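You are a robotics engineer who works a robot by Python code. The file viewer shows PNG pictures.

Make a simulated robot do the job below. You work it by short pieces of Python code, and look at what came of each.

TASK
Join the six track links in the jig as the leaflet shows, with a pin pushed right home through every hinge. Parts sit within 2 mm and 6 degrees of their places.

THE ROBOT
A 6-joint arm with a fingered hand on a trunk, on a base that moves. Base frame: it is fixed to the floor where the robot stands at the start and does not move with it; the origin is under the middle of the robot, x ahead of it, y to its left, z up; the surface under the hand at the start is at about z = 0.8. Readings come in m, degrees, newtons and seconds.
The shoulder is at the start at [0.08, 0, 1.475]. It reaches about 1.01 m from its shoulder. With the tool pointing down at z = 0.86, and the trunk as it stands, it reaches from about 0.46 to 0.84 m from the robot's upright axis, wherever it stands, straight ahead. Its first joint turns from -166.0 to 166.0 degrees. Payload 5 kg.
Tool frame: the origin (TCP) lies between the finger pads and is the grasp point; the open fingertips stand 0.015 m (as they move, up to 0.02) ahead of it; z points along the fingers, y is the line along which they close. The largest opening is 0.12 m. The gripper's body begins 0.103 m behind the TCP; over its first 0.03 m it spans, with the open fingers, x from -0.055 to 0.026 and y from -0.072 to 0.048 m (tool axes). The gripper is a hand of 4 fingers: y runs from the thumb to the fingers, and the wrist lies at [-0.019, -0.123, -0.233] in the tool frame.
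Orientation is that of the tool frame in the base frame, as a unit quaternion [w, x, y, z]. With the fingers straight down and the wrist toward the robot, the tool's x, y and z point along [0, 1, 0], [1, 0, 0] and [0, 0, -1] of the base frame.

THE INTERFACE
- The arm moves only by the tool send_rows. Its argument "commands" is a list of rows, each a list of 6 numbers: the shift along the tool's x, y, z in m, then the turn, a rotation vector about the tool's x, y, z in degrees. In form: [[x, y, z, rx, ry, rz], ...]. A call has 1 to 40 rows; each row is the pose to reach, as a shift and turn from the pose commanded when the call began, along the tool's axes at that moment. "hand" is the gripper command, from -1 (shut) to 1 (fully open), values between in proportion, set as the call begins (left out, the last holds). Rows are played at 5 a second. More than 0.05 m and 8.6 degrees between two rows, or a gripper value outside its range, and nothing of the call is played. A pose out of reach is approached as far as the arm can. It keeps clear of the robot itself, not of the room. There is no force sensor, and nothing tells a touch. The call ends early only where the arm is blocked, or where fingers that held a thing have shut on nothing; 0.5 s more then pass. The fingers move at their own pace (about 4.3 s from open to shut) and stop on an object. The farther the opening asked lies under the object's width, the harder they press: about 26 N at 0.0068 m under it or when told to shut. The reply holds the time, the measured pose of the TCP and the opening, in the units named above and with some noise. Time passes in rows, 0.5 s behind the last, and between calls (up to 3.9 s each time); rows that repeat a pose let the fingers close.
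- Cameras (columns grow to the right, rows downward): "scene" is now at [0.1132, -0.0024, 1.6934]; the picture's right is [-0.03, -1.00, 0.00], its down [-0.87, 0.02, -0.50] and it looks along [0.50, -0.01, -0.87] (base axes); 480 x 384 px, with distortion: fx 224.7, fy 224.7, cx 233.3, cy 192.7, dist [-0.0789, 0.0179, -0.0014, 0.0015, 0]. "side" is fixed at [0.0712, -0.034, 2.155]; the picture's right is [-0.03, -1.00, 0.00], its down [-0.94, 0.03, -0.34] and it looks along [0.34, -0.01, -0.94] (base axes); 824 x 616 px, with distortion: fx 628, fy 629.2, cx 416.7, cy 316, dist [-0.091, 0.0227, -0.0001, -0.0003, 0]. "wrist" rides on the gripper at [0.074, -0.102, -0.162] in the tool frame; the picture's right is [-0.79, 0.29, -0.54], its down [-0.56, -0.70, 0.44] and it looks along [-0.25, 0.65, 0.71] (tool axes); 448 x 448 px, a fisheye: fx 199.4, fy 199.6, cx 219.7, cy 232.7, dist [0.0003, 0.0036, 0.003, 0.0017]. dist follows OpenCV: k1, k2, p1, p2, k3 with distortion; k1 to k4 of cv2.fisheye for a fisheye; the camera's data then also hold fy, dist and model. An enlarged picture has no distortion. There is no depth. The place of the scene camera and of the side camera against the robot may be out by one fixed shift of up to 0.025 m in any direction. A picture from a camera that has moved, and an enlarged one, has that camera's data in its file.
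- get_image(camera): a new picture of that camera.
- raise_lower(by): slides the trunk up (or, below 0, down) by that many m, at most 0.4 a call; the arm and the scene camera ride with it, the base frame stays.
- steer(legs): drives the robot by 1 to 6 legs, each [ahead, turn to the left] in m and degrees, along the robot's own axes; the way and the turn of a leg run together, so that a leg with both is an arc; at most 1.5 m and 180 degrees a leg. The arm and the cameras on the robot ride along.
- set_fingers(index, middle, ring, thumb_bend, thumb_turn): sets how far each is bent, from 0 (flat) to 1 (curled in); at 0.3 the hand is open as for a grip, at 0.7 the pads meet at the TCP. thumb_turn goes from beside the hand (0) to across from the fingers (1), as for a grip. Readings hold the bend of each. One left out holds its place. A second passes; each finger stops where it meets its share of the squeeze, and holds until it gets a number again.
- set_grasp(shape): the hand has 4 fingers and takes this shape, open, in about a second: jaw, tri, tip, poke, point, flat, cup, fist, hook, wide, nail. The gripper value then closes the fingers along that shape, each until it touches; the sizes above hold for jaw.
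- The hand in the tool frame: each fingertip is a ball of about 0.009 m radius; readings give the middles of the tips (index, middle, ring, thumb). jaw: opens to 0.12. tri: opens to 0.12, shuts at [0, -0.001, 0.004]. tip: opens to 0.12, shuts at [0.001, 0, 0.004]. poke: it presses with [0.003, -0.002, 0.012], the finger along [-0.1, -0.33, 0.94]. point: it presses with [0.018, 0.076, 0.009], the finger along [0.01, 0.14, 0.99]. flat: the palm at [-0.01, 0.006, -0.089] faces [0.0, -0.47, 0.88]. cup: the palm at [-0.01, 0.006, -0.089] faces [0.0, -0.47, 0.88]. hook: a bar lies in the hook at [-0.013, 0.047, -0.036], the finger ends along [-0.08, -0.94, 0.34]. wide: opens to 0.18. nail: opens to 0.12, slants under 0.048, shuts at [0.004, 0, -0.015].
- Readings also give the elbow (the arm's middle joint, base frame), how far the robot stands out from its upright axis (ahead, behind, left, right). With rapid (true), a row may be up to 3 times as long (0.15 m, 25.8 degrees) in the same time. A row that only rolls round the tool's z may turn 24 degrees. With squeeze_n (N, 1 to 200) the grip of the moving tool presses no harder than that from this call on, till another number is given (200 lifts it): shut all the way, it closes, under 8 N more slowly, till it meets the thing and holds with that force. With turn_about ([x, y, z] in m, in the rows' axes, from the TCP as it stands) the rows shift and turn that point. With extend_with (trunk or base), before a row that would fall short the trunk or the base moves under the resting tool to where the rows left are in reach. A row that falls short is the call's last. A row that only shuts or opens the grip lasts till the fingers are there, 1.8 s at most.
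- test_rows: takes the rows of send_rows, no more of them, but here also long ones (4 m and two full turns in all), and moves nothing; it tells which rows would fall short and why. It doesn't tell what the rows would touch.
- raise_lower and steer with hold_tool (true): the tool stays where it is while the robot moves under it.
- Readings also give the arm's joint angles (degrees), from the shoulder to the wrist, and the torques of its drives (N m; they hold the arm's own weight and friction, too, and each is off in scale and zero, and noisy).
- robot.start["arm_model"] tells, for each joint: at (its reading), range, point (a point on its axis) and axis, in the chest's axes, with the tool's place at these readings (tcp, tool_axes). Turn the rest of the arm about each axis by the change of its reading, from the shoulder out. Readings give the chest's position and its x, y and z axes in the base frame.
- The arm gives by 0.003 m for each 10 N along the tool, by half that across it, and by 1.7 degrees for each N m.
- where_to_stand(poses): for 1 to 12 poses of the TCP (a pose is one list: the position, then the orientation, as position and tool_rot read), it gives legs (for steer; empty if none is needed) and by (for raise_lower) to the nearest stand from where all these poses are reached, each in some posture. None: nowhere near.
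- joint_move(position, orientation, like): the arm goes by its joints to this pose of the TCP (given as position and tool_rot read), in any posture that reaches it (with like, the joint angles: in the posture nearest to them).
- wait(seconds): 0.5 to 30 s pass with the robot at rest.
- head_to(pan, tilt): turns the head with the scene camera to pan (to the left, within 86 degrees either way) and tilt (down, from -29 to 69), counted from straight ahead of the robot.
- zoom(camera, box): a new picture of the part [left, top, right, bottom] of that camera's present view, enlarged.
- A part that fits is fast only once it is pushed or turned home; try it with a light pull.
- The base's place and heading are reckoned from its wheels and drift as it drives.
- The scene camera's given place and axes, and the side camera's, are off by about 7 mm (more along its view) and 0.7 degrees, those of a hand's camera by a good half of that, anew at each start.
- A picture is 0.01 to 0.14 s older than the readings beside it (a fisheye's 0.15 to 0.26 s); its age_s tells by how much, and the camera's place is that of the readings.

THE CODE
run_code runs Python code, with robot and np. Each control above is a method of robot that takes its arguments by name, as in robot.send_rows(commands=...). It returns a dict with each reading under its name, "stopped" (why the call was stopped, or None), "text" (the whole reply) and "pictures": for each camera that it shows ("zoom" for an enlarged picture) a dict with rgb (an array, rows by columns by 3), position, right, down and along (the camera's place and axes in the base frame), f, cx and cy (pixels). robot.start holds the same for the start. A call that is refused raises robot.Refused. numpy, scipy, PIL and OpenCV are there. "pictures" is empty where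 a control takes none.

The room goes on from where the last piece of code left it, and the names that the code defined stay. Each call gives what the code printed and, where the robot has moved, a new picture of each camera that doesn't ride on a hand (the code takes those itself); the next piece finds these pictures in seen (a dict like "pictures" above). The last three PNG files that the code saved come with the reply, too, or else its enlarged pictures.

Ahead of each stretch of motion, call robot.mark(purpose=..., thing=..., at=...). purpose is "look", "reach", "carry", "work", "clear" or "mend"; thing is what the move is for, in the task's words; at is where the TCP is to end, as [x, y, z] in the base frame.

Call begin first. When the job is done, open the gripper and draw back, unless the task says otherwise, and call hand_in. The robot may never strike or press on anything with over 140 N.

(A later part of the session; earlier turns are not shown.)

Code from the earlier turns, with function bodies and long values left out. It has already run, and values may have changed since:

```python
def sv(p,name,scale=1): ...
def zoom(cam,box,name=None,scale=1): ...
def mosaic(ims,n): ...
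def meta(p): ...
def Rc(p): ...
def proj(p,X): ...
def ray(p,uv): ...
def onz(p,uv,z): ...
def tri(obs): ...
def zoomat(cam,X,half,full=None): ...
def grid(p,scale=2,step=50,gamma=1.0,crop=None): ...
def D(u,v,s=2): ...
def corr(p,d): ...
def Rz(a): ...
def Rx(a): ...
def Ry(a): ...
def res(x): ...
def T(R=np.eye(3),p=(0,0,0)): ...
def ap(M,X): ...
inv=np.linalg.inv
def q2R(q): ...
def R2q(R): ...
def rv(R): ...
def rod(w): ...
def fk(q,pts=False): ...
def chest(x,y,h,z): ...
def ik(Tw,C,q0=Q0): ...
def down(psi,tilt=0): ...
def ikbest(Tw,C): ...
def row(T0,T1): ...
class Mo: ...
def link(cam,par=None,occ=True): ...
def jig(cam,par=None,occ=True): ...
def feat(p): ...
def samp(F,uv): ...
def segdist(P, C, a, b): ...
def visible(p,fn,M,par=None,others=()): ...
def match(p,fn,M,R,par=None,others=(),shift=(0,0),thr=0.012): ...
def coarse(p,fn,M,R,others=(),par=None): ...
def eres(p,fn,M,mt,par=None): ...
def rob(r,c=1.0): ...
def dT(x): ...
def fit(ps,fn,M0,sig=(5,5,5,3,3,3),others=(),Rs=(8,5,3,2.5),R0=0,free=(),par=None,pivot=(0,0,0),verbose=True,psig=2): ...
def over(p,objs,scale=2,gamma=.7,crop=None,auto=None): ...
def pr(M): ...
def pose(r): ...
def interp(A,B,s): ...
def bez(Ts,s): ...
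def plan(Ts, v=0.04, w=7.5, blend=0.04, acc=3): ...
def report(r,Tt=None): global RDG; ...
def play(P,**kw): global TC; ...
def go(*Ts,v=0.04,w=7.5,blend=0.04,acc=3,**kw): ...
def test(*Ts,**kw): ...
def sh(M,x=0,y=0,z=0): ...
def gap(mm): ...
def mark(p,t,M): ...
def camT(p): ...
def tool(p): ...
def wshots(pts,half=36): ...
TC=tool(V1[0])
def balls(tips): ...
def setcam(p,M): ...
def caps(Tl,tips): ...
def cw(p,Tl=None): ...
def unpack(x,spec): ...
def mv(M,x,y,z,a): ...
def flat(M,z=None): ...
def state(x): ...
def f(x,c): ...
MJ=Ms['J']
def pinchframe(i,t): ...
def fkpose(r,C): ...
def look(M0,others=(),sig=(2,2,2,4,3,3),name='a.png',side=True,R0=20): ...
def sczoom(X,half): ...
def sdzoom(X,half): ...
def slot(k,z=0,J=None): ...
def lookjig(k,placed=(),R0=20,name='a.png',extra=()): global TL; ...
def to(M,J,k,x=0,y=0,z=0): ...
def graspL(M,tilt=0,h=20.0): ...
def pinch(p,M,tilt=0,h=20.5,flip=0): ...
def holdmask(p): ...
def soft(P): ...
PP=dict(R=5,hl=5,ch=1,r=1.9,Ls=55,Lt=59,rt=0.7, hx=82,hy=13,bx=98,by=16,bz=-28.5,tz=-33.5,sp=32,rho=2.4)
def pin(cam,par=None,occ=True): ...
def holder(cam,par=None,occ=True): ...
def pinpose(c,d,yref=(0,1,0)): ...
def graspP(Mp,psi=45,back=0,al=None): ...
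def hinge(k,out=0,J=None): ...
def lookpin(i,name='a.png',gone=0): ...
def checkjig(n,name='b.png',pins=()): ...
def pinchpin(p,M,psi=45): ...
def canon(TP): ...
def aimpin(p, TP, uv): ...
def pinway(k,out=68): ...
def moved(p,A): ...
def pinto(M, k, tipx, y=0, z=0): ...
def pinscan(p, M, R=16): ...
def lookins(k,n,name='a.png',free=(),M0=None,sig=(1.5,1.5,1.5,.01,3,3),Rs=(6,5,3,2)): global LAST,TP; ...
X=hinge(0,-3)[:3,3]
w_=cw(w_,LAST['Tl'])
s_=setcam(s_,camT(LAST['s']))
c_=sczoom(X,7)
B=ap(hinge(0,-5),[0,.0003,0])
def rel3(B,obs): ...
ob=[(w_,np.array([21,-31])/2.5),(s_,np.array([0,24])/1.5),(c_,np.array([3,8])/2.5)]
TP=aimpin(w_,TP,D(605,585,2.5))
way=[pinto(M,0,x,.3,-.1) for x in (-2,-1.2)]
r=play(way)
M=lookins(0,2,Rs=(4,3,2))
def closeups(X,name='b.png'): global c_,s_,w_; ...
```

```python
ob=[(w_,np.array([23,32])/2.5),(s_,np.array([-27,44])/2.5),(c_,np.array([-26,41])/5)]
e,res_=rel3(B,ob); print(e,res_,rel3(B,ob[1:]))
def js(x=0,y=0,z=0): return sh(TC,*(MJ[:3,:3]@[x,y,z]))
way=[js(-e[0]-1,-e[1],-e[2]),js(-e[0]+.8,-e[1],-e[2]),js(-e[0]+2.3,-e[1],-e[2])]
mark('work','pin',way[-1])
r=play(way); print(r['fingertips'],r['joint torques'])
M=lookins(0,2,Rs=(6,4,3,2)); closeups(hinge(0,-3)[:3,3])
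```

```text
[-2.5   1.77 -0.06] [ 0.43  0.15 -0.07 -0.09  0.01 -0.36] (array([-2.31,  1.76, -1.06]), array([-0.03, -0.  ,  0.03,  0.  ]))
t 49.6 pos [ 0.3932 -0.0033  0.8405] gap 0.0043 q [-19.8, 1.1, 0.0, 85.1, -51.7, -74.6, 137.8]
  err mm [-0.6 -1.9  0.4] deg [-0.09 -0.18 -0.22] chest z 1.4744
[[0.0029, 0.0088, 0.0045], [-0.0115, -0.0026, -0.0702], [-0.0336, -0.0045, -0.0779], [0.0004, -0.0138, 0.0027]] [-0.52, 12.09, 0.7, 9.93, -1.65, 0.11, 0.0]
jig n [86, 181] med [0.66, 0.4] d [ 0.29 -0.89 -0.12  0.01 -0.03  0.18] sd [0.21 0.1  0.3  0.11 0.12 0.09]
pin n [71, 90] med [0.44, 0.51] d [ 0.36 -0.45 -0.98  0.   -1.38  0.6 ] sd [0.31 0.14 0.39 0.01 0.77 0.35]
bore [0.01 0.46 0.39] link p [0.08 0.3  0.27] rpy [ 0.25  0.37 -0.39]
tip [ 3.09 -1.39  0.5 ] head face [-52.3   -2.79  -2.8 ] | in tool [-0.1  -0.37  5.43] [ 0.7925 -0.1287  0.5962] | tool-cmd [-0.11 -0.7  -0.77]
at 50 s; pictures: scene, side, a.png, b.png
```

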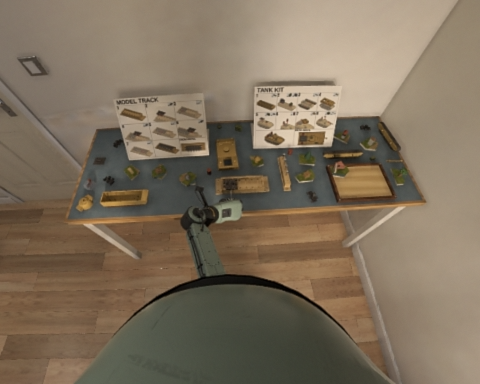

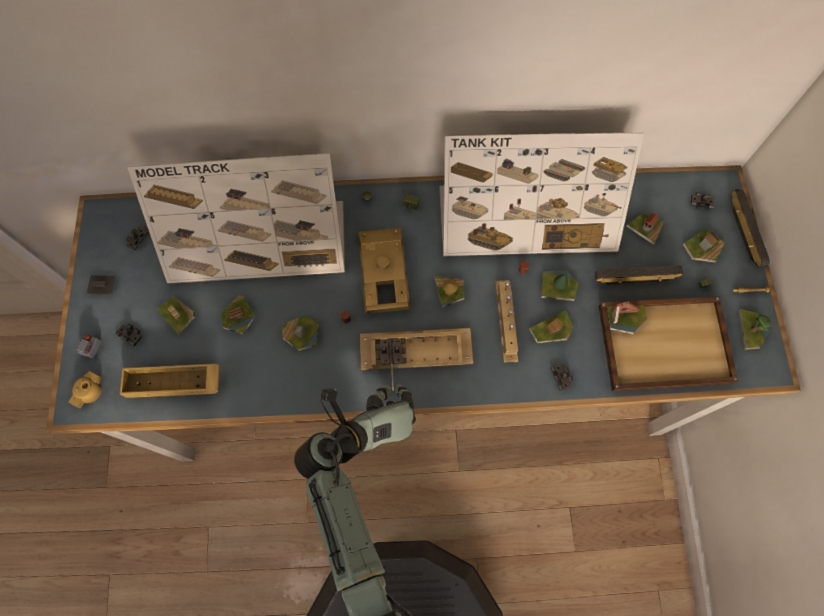

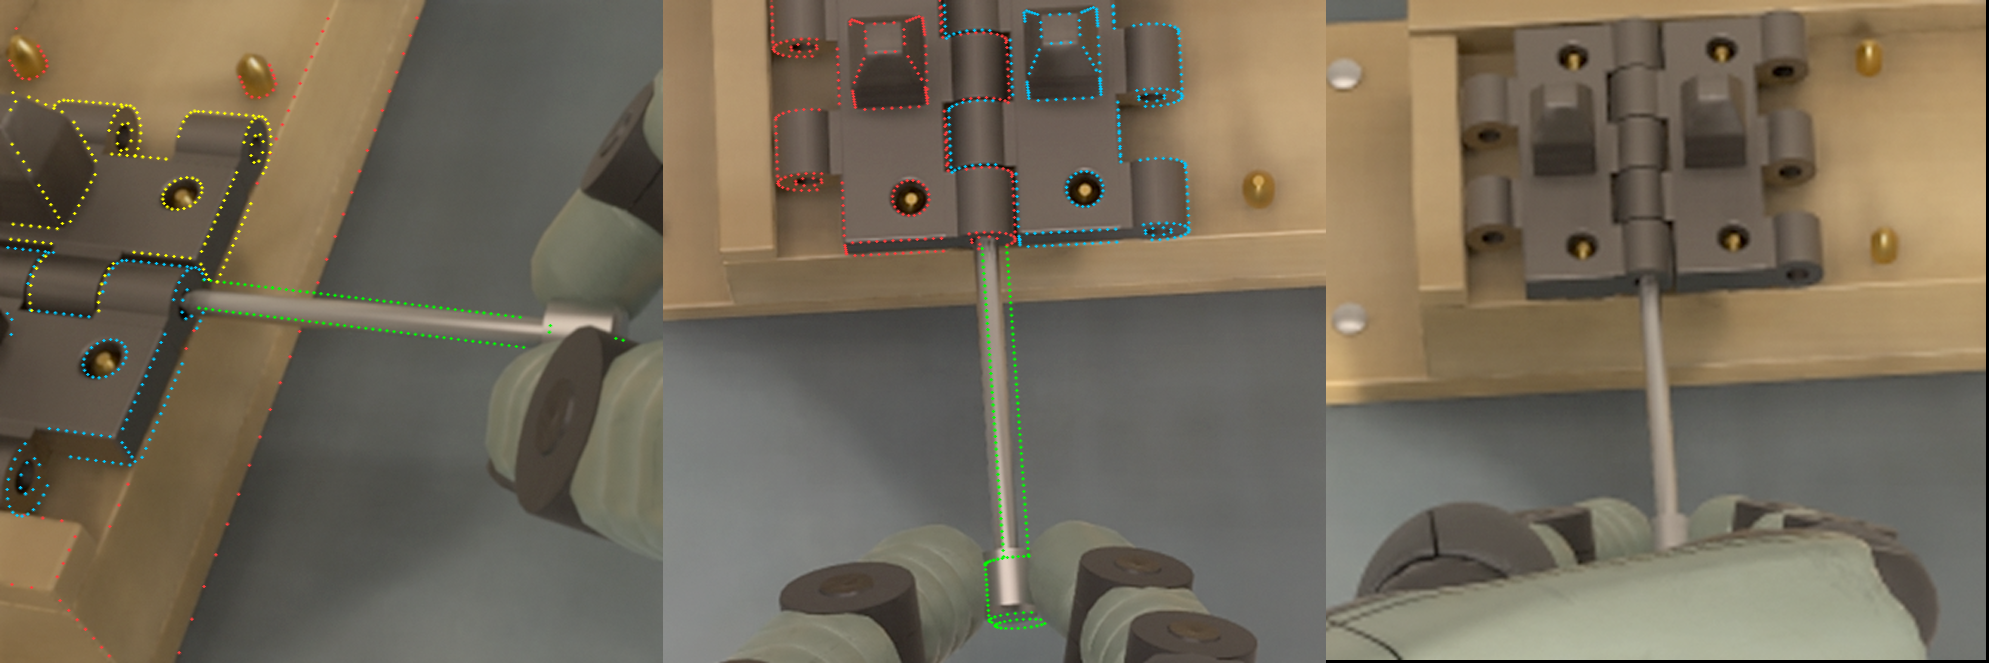

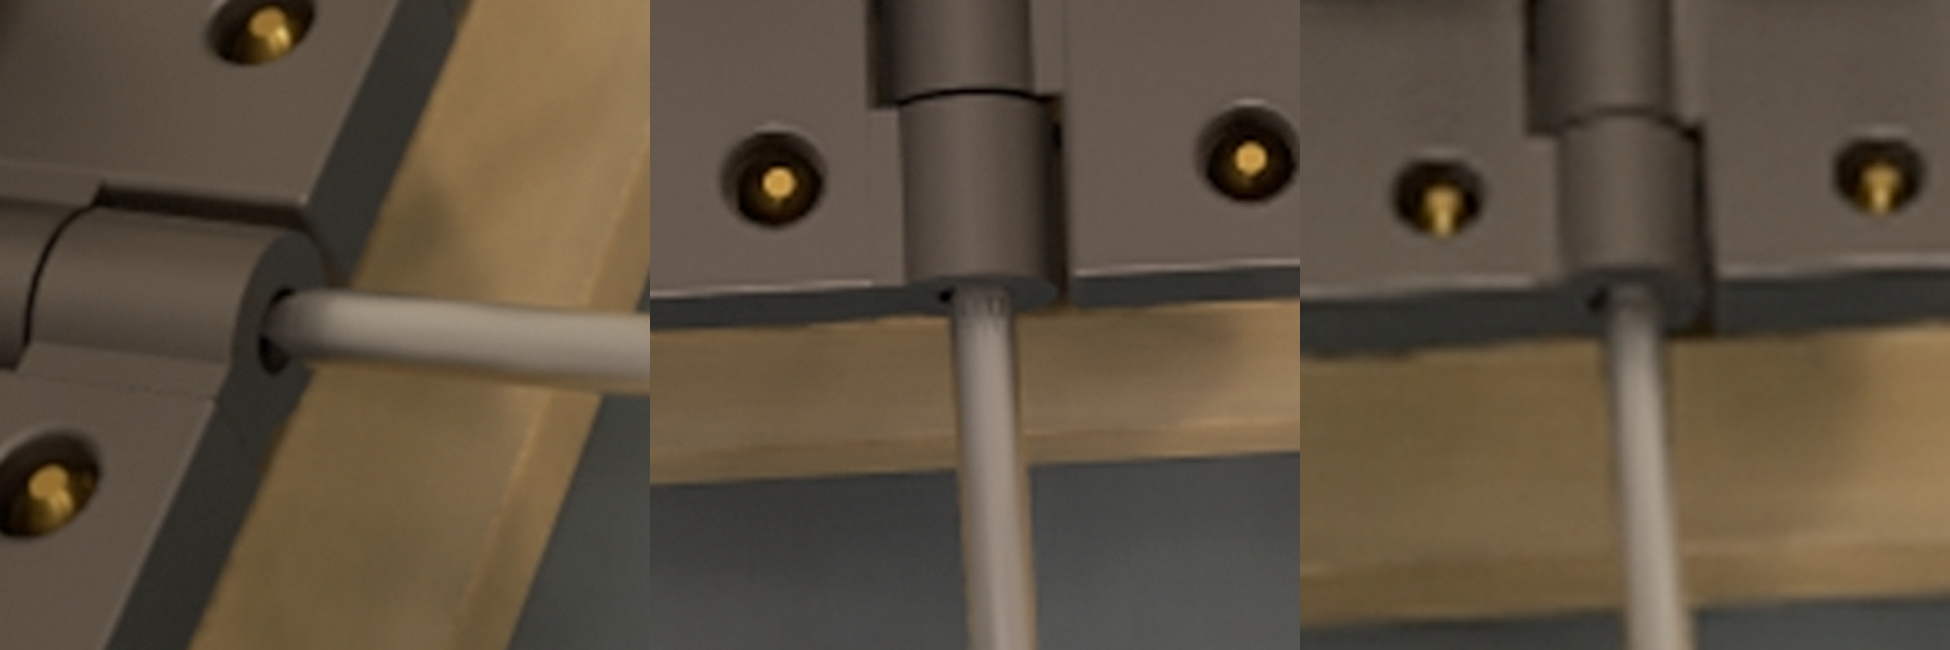

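```python
def pinscan(p,M,x0=10,x1=50,R=4.5,show=None):
    # both edges of the shaft at once: gives the axis as two pixels
    xs=np.linspace(x0,x1,60); uv=proj(p,ap(M,np.c_[xs,0*xs,0*xs]/1000)); t=uv[-1]-uv[0]; t/=np.linalg.norm(t); n=np.array([-t[1],t[0]])
    X=ap(M,np.c_[xs,0*xs,0*xs]/1000); side=np.cross(M[:3,0],X[30]-p['position']); side/=np.linalg.norm(side); k=abs((proj(p,X+side*1e-3)-uv)@n)
    F=np.exp(feat(p)); s=np.arange(-R-3,R+3.01,.1); S=samp(F,uv[:,None]+(k[:,None]*s)[...,None]*n)
    lum=S.mean(2,keepdims=True); S=np.concatenate([np.log(lum),4*(S[...,:1]-S[...,2:])/lum],2)
    G=np.gradient(S,axis=1); best=(-1,0,0); u=np.linspace(0,1,60); w=int(round(PP['r']*10)); off=np.arange(-int(R*10),int(R*10)+1)+len(s)//2
    for sl in np.arange(-3,3.01,.1):
        sft=np.round(sl*10*(u-.5)).astype(int); Gs=np.stack([np.roll(G[i],-sft[i],0) for i in range(60)]); E=np.sqrt(np.linalg.norm(Gs.reshape(6,10,len(s),2).mean(1),axis=2)).mean(0)
        Ls=np.stack([np.roll(S[i,:,0],-sft[i]) for i in range(60)]).mean(0); cs=np.r_[0,np.cumsum(E)]
        outside=(cs[off+w+10]-cs[off+w+5]+cs[off-w-4]-cs[off-w-9])/10
        sc=(E[off-w]+E[off+w])/2-outside+.5*(cs[off+w]-cs[off-w])/(2*w); j=sc.argmax()
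        if sc[j]>best[0]: best=(sc[j],s[off[j]],sl)
    _,m,sl=best
    return uv[0]+n*k[0]*(m-sl/2),uv[-1]+n*k[-1]*(m+sl/2)
def pinfrom(ps,M,x1=50):
    N=[];d=[]
    for p in ps:
        a,b=pinscan(p,M,x1=x1); n=np.cross(ray(p,a),ray(p,b)); n/=np.linalg.norm(n); N.append(n); d.append(n@p['position'])
    ax=np.cross(*N); ax*=np.sign(ax@M[:3,0])/np.linalg.norm(ax); c=np.linalg.solve(np.r_[N,[ax]],np.r_[d,ax@M[:3,3]])
    return pinpose(c,ax,M[:3,1])
def lookins(k,n,name='a.png',free=(),M0=None,scan=True,sig=(1.5,.3,.3,.01,.5,.5),Rs=(3,2)):
    global TP,LAST
    M0_=TC@TP if M0 is None else M0
    mid=(M0_[:3,3]+hinge(k,-12)[:3,3])/2
    V,F=wshots([mid,ap(slot(k),[-.01,.005,-.005])],40); P=[cw(v) for v in V]
    s=sdzoom(mid+[.015,0,0],50); c=sczoom(mid+[.015,0,0],16)
    L=[(link,slot(i)) for i in range(n)]+[(pin,hinge(j)) for j in range(k)]
    J=fit(P,jig,MJ,(2,2,1.5,.15,.15,.2),others=L+[(pin,M0_)],R0=20); A=MJ@inv(J); P=[moved(p,A) for p in P]
    Tl=P[0]['Tl']; cp=caps(Tl,P[0]['tips']); s['caps']=[(a,b,r*.7) for a,b,r in cp]
    Mi=Tl@TP if M0 is None else M0; Hh=inv(hinge(k,-5))
    if scan: Mi=pinfrom([P[0],s],Mi,min(54,-(Hh@Mi)[0,3]*1000-3))
    M=fit([P[0],s],pin,Mi,sig,others=L+[(jig,MJ)],free=free,Rs=Rs,psig=1)
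    if free: M,pa=M; PP.update({k_:float(v) for k_,v in pa.items()})
    N=fit([P[0],P[1],s],link,slot(k),(1,1,.5,1,1,1),others=[o for i,o in enumerate(L) if i!=k]+[(jig,MJ),(pin,M)],Rs=(4,3,2),verbose=False)
    if M0 is None: TP=canon(inv(Tl)@M); M=Tl@TP
    print('bore',(ap(Hh@N,[-.028,-.014,.005])*1000).round(2),'link',pr(inv(slot(k))@N))
    print('tip',(ap(Hh@M,[PP['Lt']/1000,0,0])*1000).round(2),'head face',(ap(Hh@M,[.005,0,0])*1000).round(2),'| in tool',(TP[:3,3]*1000).round(2),TP[:3,0],'| tool-cmd',((Tl[:3,3]-TC[:3,3])*1000).round(2))
    ob=[(pin,M),(jig,MJ)]+L; LAST=dict(P=P,s=s,c=c,Tl=Tl,Mi=Mi,N=N)
    sv(mosaic([over(P[0],ob,1.48),over(s,ob[:1]+L,1.48,auto=(mid+[.01,0,0],224)),over(c,[],1.72,crop=(48,0,432,384))],3),name)
    return M
PP.update(Lt=60,Ls=56.8)
TP=canon(pinpose(np.array([1.05,-1.0,3.8])/1000,[0.76,-0.11,0.64]))
M=lookins(0,2)
```

```text
jig n [87, 181] med [0.65, 0.41] d [ 0.31 -0.89 -0.14  0.01 -0.03  0.17] sd [0.21 0.1  0.3  0.11 0.12 0.09]
pin n [96, 148] med [1.12, 0.49] d [ 0.26  0.12 -0.17  0.    0.17 -0.12] sd [0.17 0.14 0.22 0.01 0.34 0.22]
bore [-0.01  0.51  0.46] link p [0.04 0.36 0.35] rpy [ 0.26  0.35 -0.35]
tip [ 2.8   0.3  -0.09] head face [-52.17  -1.35   0.65] | in tool [ 2.35 -1.84  2.54] [ 0.746  -0.1327  0.6526] | tool-cmd [-0.13 -0.71 -0.76]
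at 50 s; pictures: a.png
```

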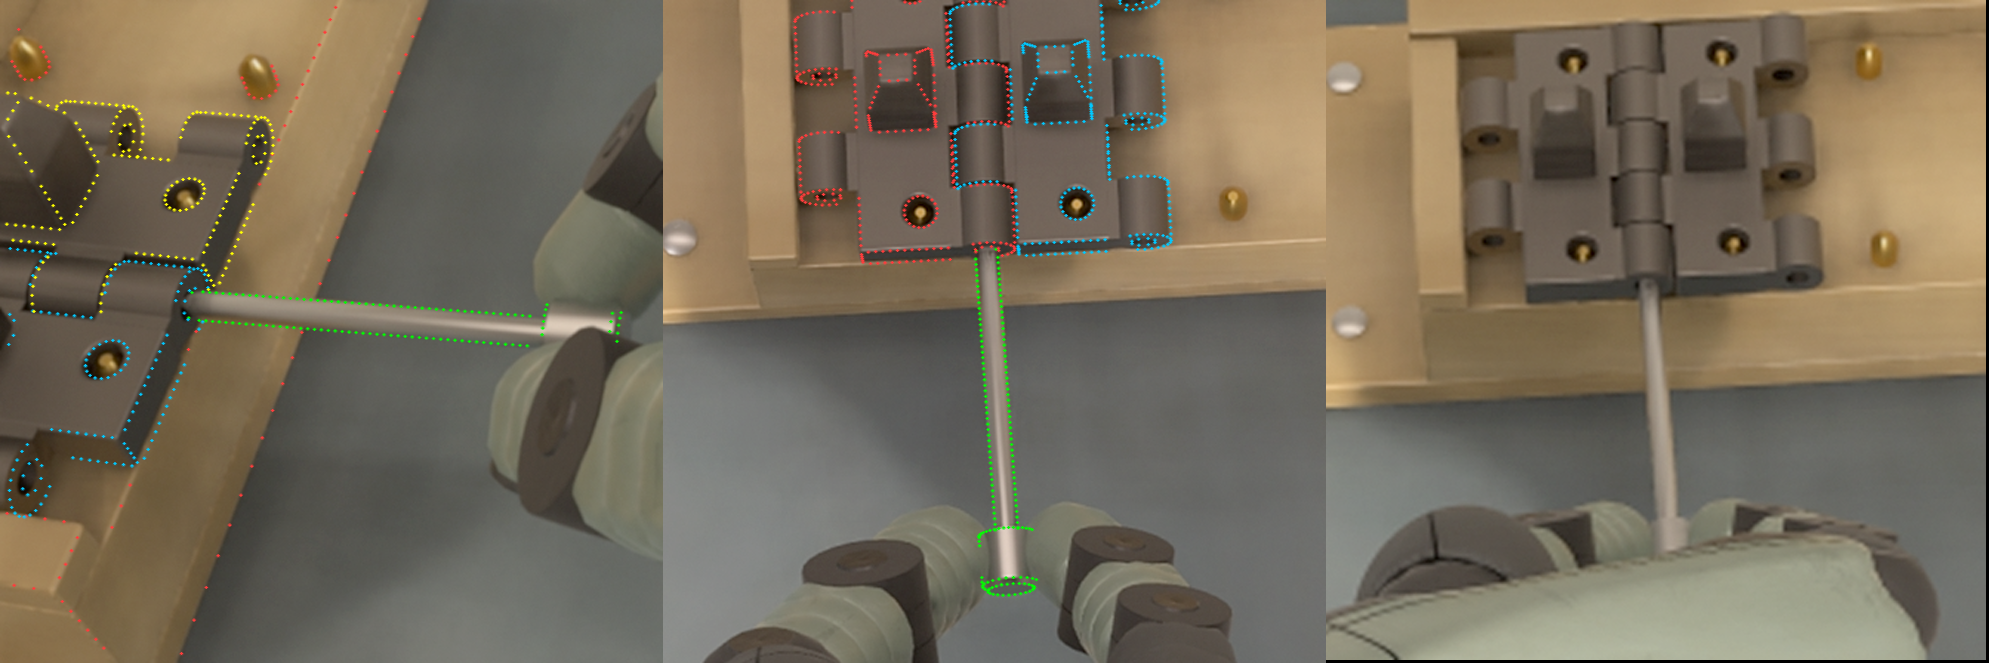

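```python
way=[pinto(M,0,x,.3,.4) for x in (5,8,12,16,20,24,27,28)]
mark('work','pin',way[-1])
r=play(way); print(r['fingertips'],r['joint torques'])
M=lookins(0,2)
```

```text
t 51.5 pos [0.419  0.0001 0.8411] gap 0.0039 q [-19.5, 5.2, 0.0, 80.0, -52.3, -74.5, 139.8]
  err mm [ 0.1 -1.   1.4] deg [-0.08  0.09  0.04] chest z 1.4744
[[0.0029, 0.0088, 0.0045], [-0.0115, -0.0026, -0.0702], [-0.0336, -0.0045, -0.0779], [0.0004, -0.0138, 0.0027]] [-0.41, 13.25, 1.0, 9.94, -1.66, 0.16, -0.05]
jig n [113, 153] med [0.51, 0.31] d [-0.43 -0.89  0.22  0.04  0.01  0.03] sd [0.15 0.14 0.29 0.12 0.13 0.09]
pin n [51, 102] med [0.39, 0.43] d [-0.03  0.1  -0.05  0.   -0.   -0.02] sd [0.18 0.13 0.2  0.01 0.43 0.35]
bore [0.09 0.38 0.21] link p [0.14 0.25 0.17] rpy [ 0.14  0.16 -0.28]
tip [27.82 -0.23 -2.48] head face [-27.09   0.79   0.5 ] | in tool [ 2.42 -1.94  2.39] [ 0.7137 -0.1072  0.6922] | tool-cmd [-0.2  -0.25 -0.53]
at 51 s; pictures: scene, side, a.png
```

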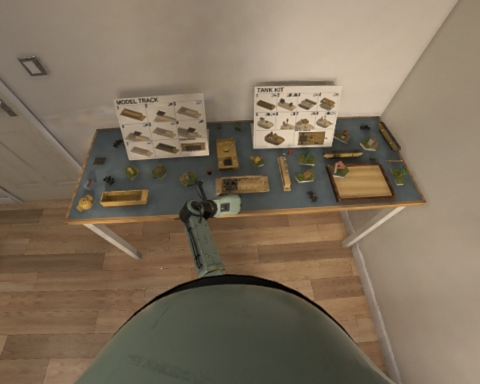

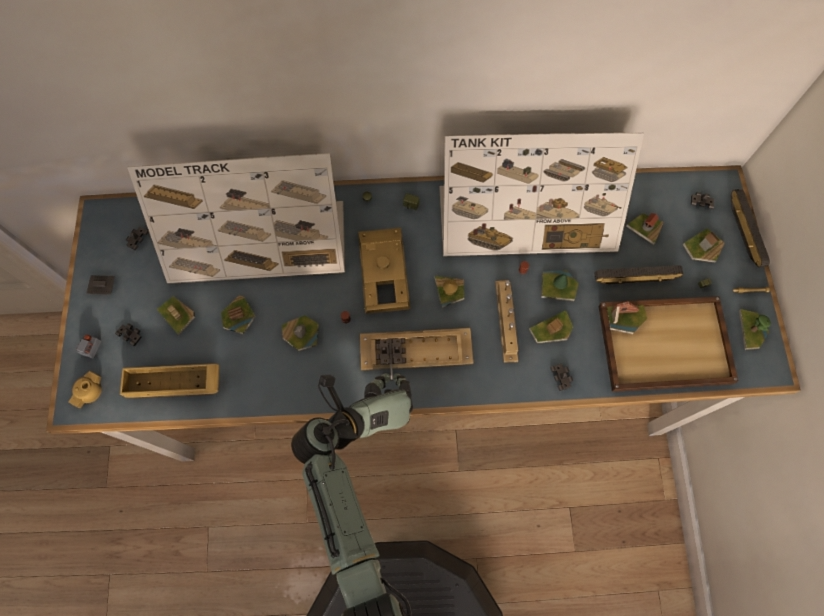

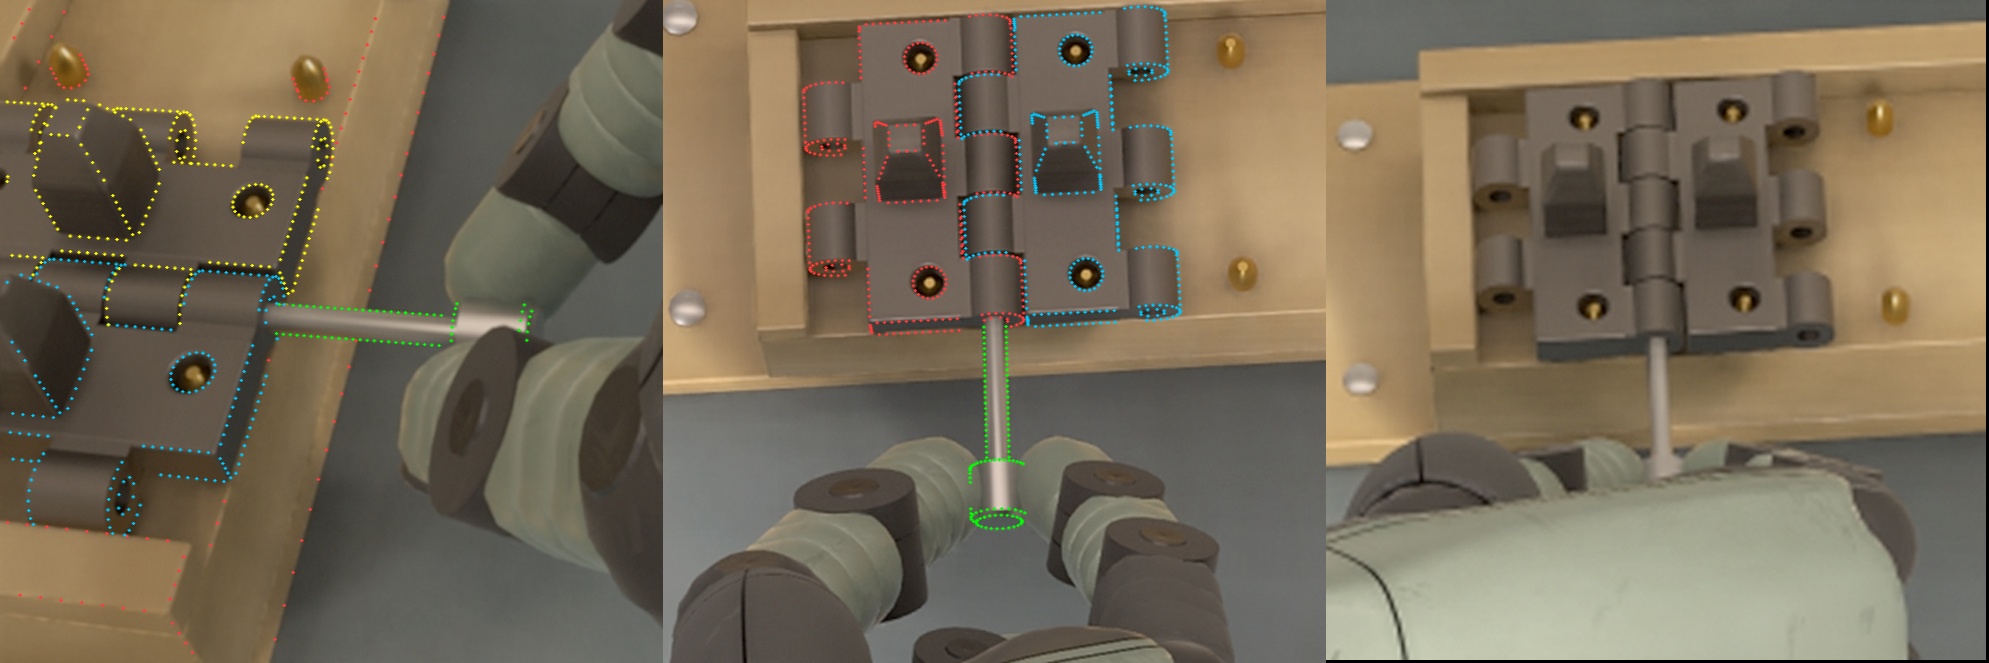

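```python
G=js(19,-.4,-.2)
mark('work','pin',G)
r=go(G,v=0.004,acc=2); print(r['fingertips'],r['joint torques'])
def axial(k,n,out,name='a.png'):
    return lookins(k,n,name,M0=hinge(k,out),scan=False,sig=(3,.3,.3,.01,.3,.3),Rs=(9,5,3,2))
M=axial(0,2,8.2,'b.png')
mark('clear','pin',js(-18))
r=play([TC],hand=gap(17)); print(r['fingertips'])
r=go(js(-18),v=0.01,acc=2)
mark('reach','pin',TC)
r=play([TC],hand=-1); print(r['fingertips'],r['joint torques'])
M=axial(0,2,8.2)
```

```text
t 52.9 pos [0.4388 0.0013 0.839 ] gap 0.0039 q [-18.7, 7.9, 0.0, 76.5, -52.5, -73.4, 139.9]
  err mm [ 0.9  0.1 -0.5] deg [-0.08  0.09  0.04] chest z 1.4744
[[0.0029, 0.0088, 0.0045], [-0.0115, -0.0026, -0.0702], [-0.0336, -0.0045, -0.0779], [0.0004, -0.0138, 0.0027]] [-0.13, 14.9, 1.25, 9.96, -1.58, 0.05, -0.03]
jig n [79, 111] med [0.51, 0.45] d [ 0.78  0.32  0.86  0.03 -0.04  0.09] sd [0.17 0.16 0.33 0.13 0.14 0.09]
pin n [11, 62] med [0.72, 0.73] d [ 0.47 -0.25  0.02 -0.   -0.   -0.04] sd [0.19 0.18 0.27 0.01 0.3  0.3 ]
bore [0.17 0.48 0.27] link p [0.25 0.28 0.16] rpy [ 0.23  0.34 -0.43]
tip [47.27 -0.29  0.02] head face [-7.73 -0.25  0.02] | in tool [ 2.42 -1.94  2.39] [ 0.7137 -0.1072  0.6922] | tool-cmd [-0.04 -0.06 -0.78]
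t 54.4 pos [0.4386 0.0012 0.8389] gap 0.0187 q [-18.7, 7.9, 0.0, 76.5, -52.4, -73.4, 139.9]
  err mm [ 0.7  0.  -0.6] deg [-0.08  0.09  0.04] chest z 1.4744
[[0.0013, 0.0181, 0.0046], [-0.0109, -0.0036, -0.0581], [-0.0331, -0.0092, -0.0659], [0.0002, -0.0227, 0.0031]]
t 55.4 pos [0.4211 0.0003 0.8414] gap 0.0166 q [-19.4, 5.4, 0.0, 79.7, -52.3, -74.4, 139.8]
  err mm [ 1.2 -0.4  1.9] deg [-0.08  0.09  0.04] chest z 1.4744
t 56.7 pos [0.4212 0.0004 0.8413] gap 0.0000 q [-19.4, 5.4, 0.0, 79.7, -52.4, -74.4, 139.8]
  err mm [ 1.3 -0.3  1.8] deg [-0.08  0.09  0.04] chest z 1.4744
[[0.003, 0.0052, 0.0052], [-0.0105, -0.0043, -0.0562], [-0.0331, -0.0092, -0.0659], [0.0, -0.0105, 0.004]] [-0.19, 13.69, 0.72, 9.47, -1.66, 0.02, 0.02]
jig n [131, 150] med [0.58, 0.44] d [-0.44 -1.43  0.21  0.04  0.01  0.05] sd [0.16 0.14 0.29 0.12 0.13 0.09]
pin n [72, 88] med [0.57, 0.42] d [ 0.64  0.78 -0.2   0.    0.01 -0.  ] sd [0.12 0.1  0.21 0.01 0.3  0.29]
bore [0.16 0.44 0.34] link p [0.22 0.3  0.26] rpy [ 0.14  0.25 -0.31]
tip [47.44  0.77 -0.21] head face [-7.56  0.77 -0.2 ] | in tool [ 2.42 -1.94  2.39] [ 0.7137 -0.1072  0.6922] | tool-cmd [ 1.22 -0.24 -0.54]
at 57 s; pictures: scene, side, b.png, a.png
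```

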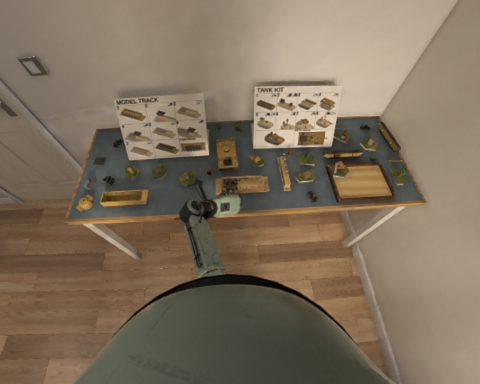

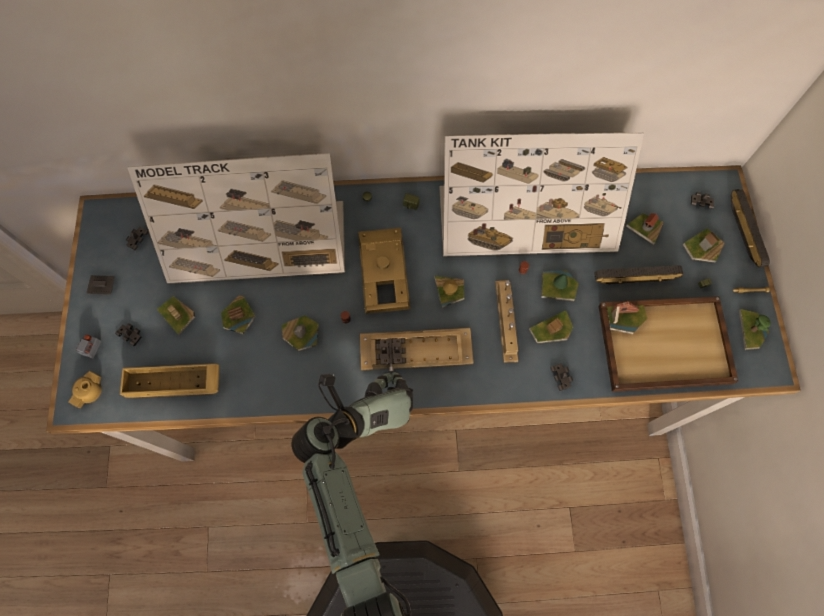

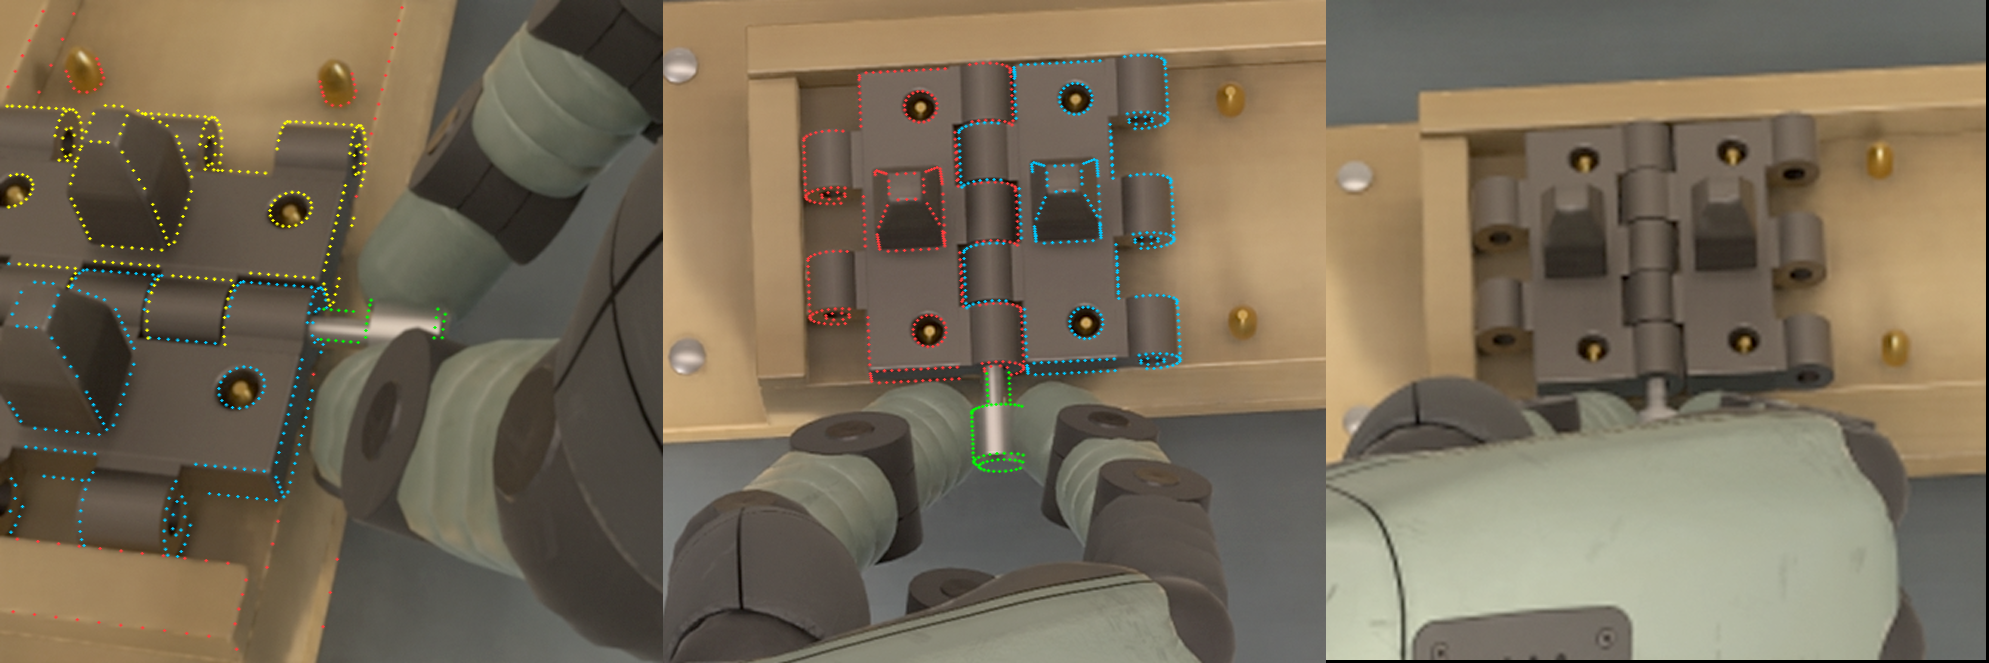

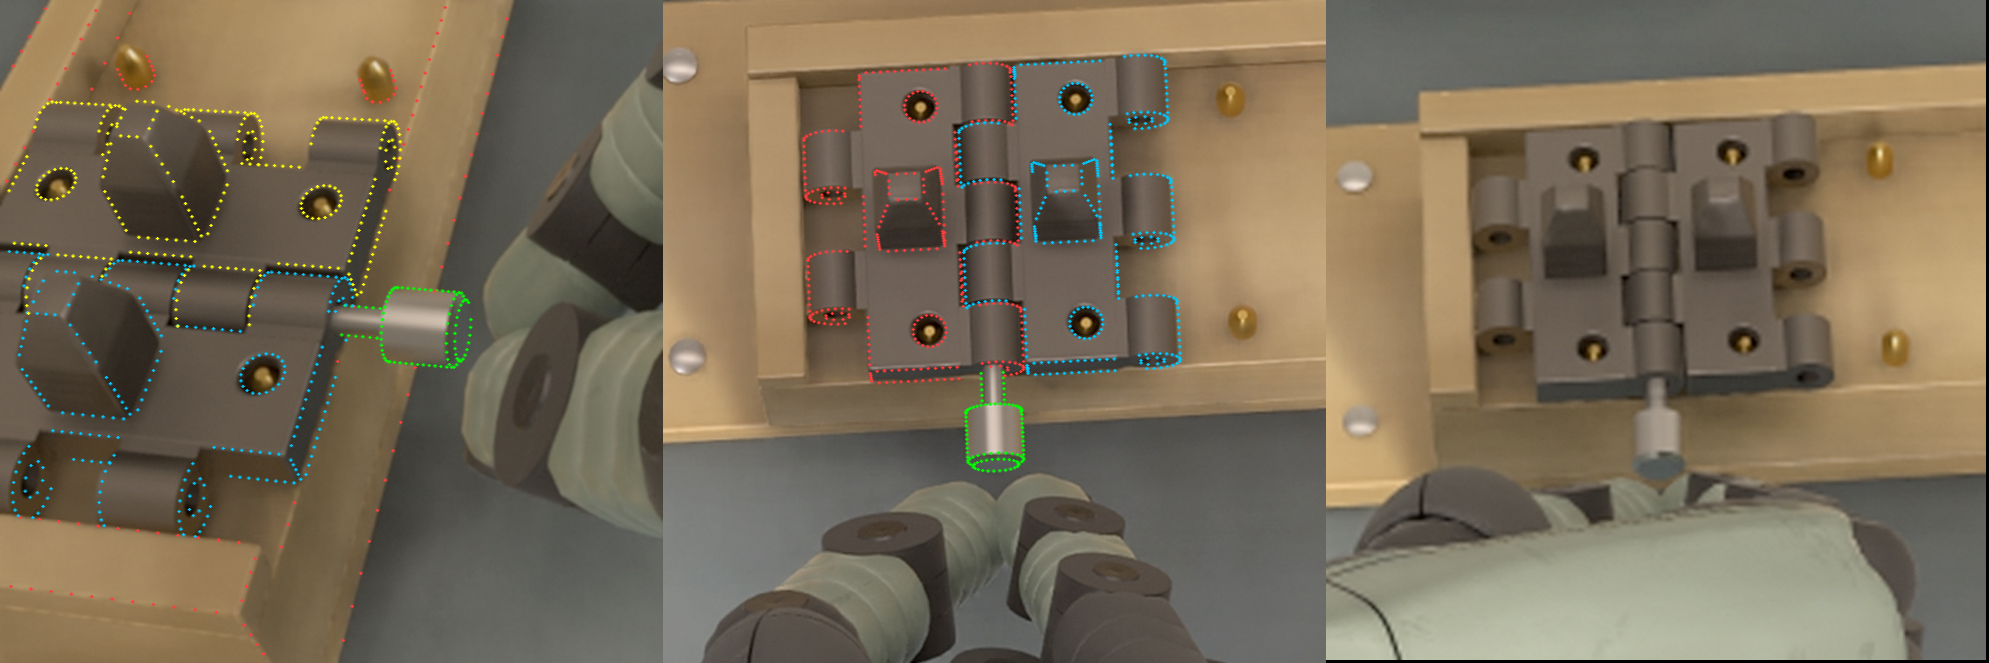

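```python
def tipsin(k): return (ap(inv(hinge(k,-5))@LAST['Tl'],np.array(RDG['fingertips']))[[0,3]]*1000).round(1).tolist()
print(tipsin(0))
way=[js(x) for x in (3,6,9,12,14,15)]
mark('work','pin',way[-1])
r=play(way); print(r['fingertips'],r['joint torques'])
M=axial(0,2,0.5); print(tipsin(0)); closeups(hinge(0,-3)[:3,3])
```

```text
[[-28.3, -6.9, -1.2], [-29.3, 9.1, -2.2]]
t 58.8 pos [ 0.4343 -0.0015  0.8407] gap 0.0000 q [-18.8, 7.3, 0.0, 77.3, -52.4, -73.7, 139.7]
  err mm [-0.6 -2.6  1.2] deg [-0.08  0.09  0.04] chest z 1.4743
[[0.0037, 0.0057, 0.0049], [-0.0112, -0.0036, -0.0628], [-0.033, -0.0071, -0.0723], [-0.0011, -0.0081, 0.0028]] [-0.94, 16.3, 0.75, 10.89, -1.76, 0.82, 0.02]
jig n [118, 136] med [0.48, 0.37] d [-1.07 -0.49  1.08  0.03 -0.02 -0.03] sd [0.14 0.14 0.26 0.12 0.13 0.09]
pin n [23, 43] med [0.63, 0.46] d [ 1.11  0.52 -0.15 -0.    0.    0.01] sd [0.18 0.14 0.26 0.01 0.3  0.3 ]
bore [0.26 0.31 0.3 ] link p [0.26 0.26 0.17] rpy [-0.03  0.25 -0.1 ]
tip [55.61  0.53 -0.16] head face [ 0.61  0.52 -0.16] | in tool [ 2.42 -1.94  2.39] [ 0.7137 -0.1072  0.6922] | tool-cmd [-0.85 -0.89 -0.16]
[[-15.1, -8.0, -0.2], [-18.3, 6.3, -1.6]]
at 59 s; pictures: scene, side, a.png, b.png
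```

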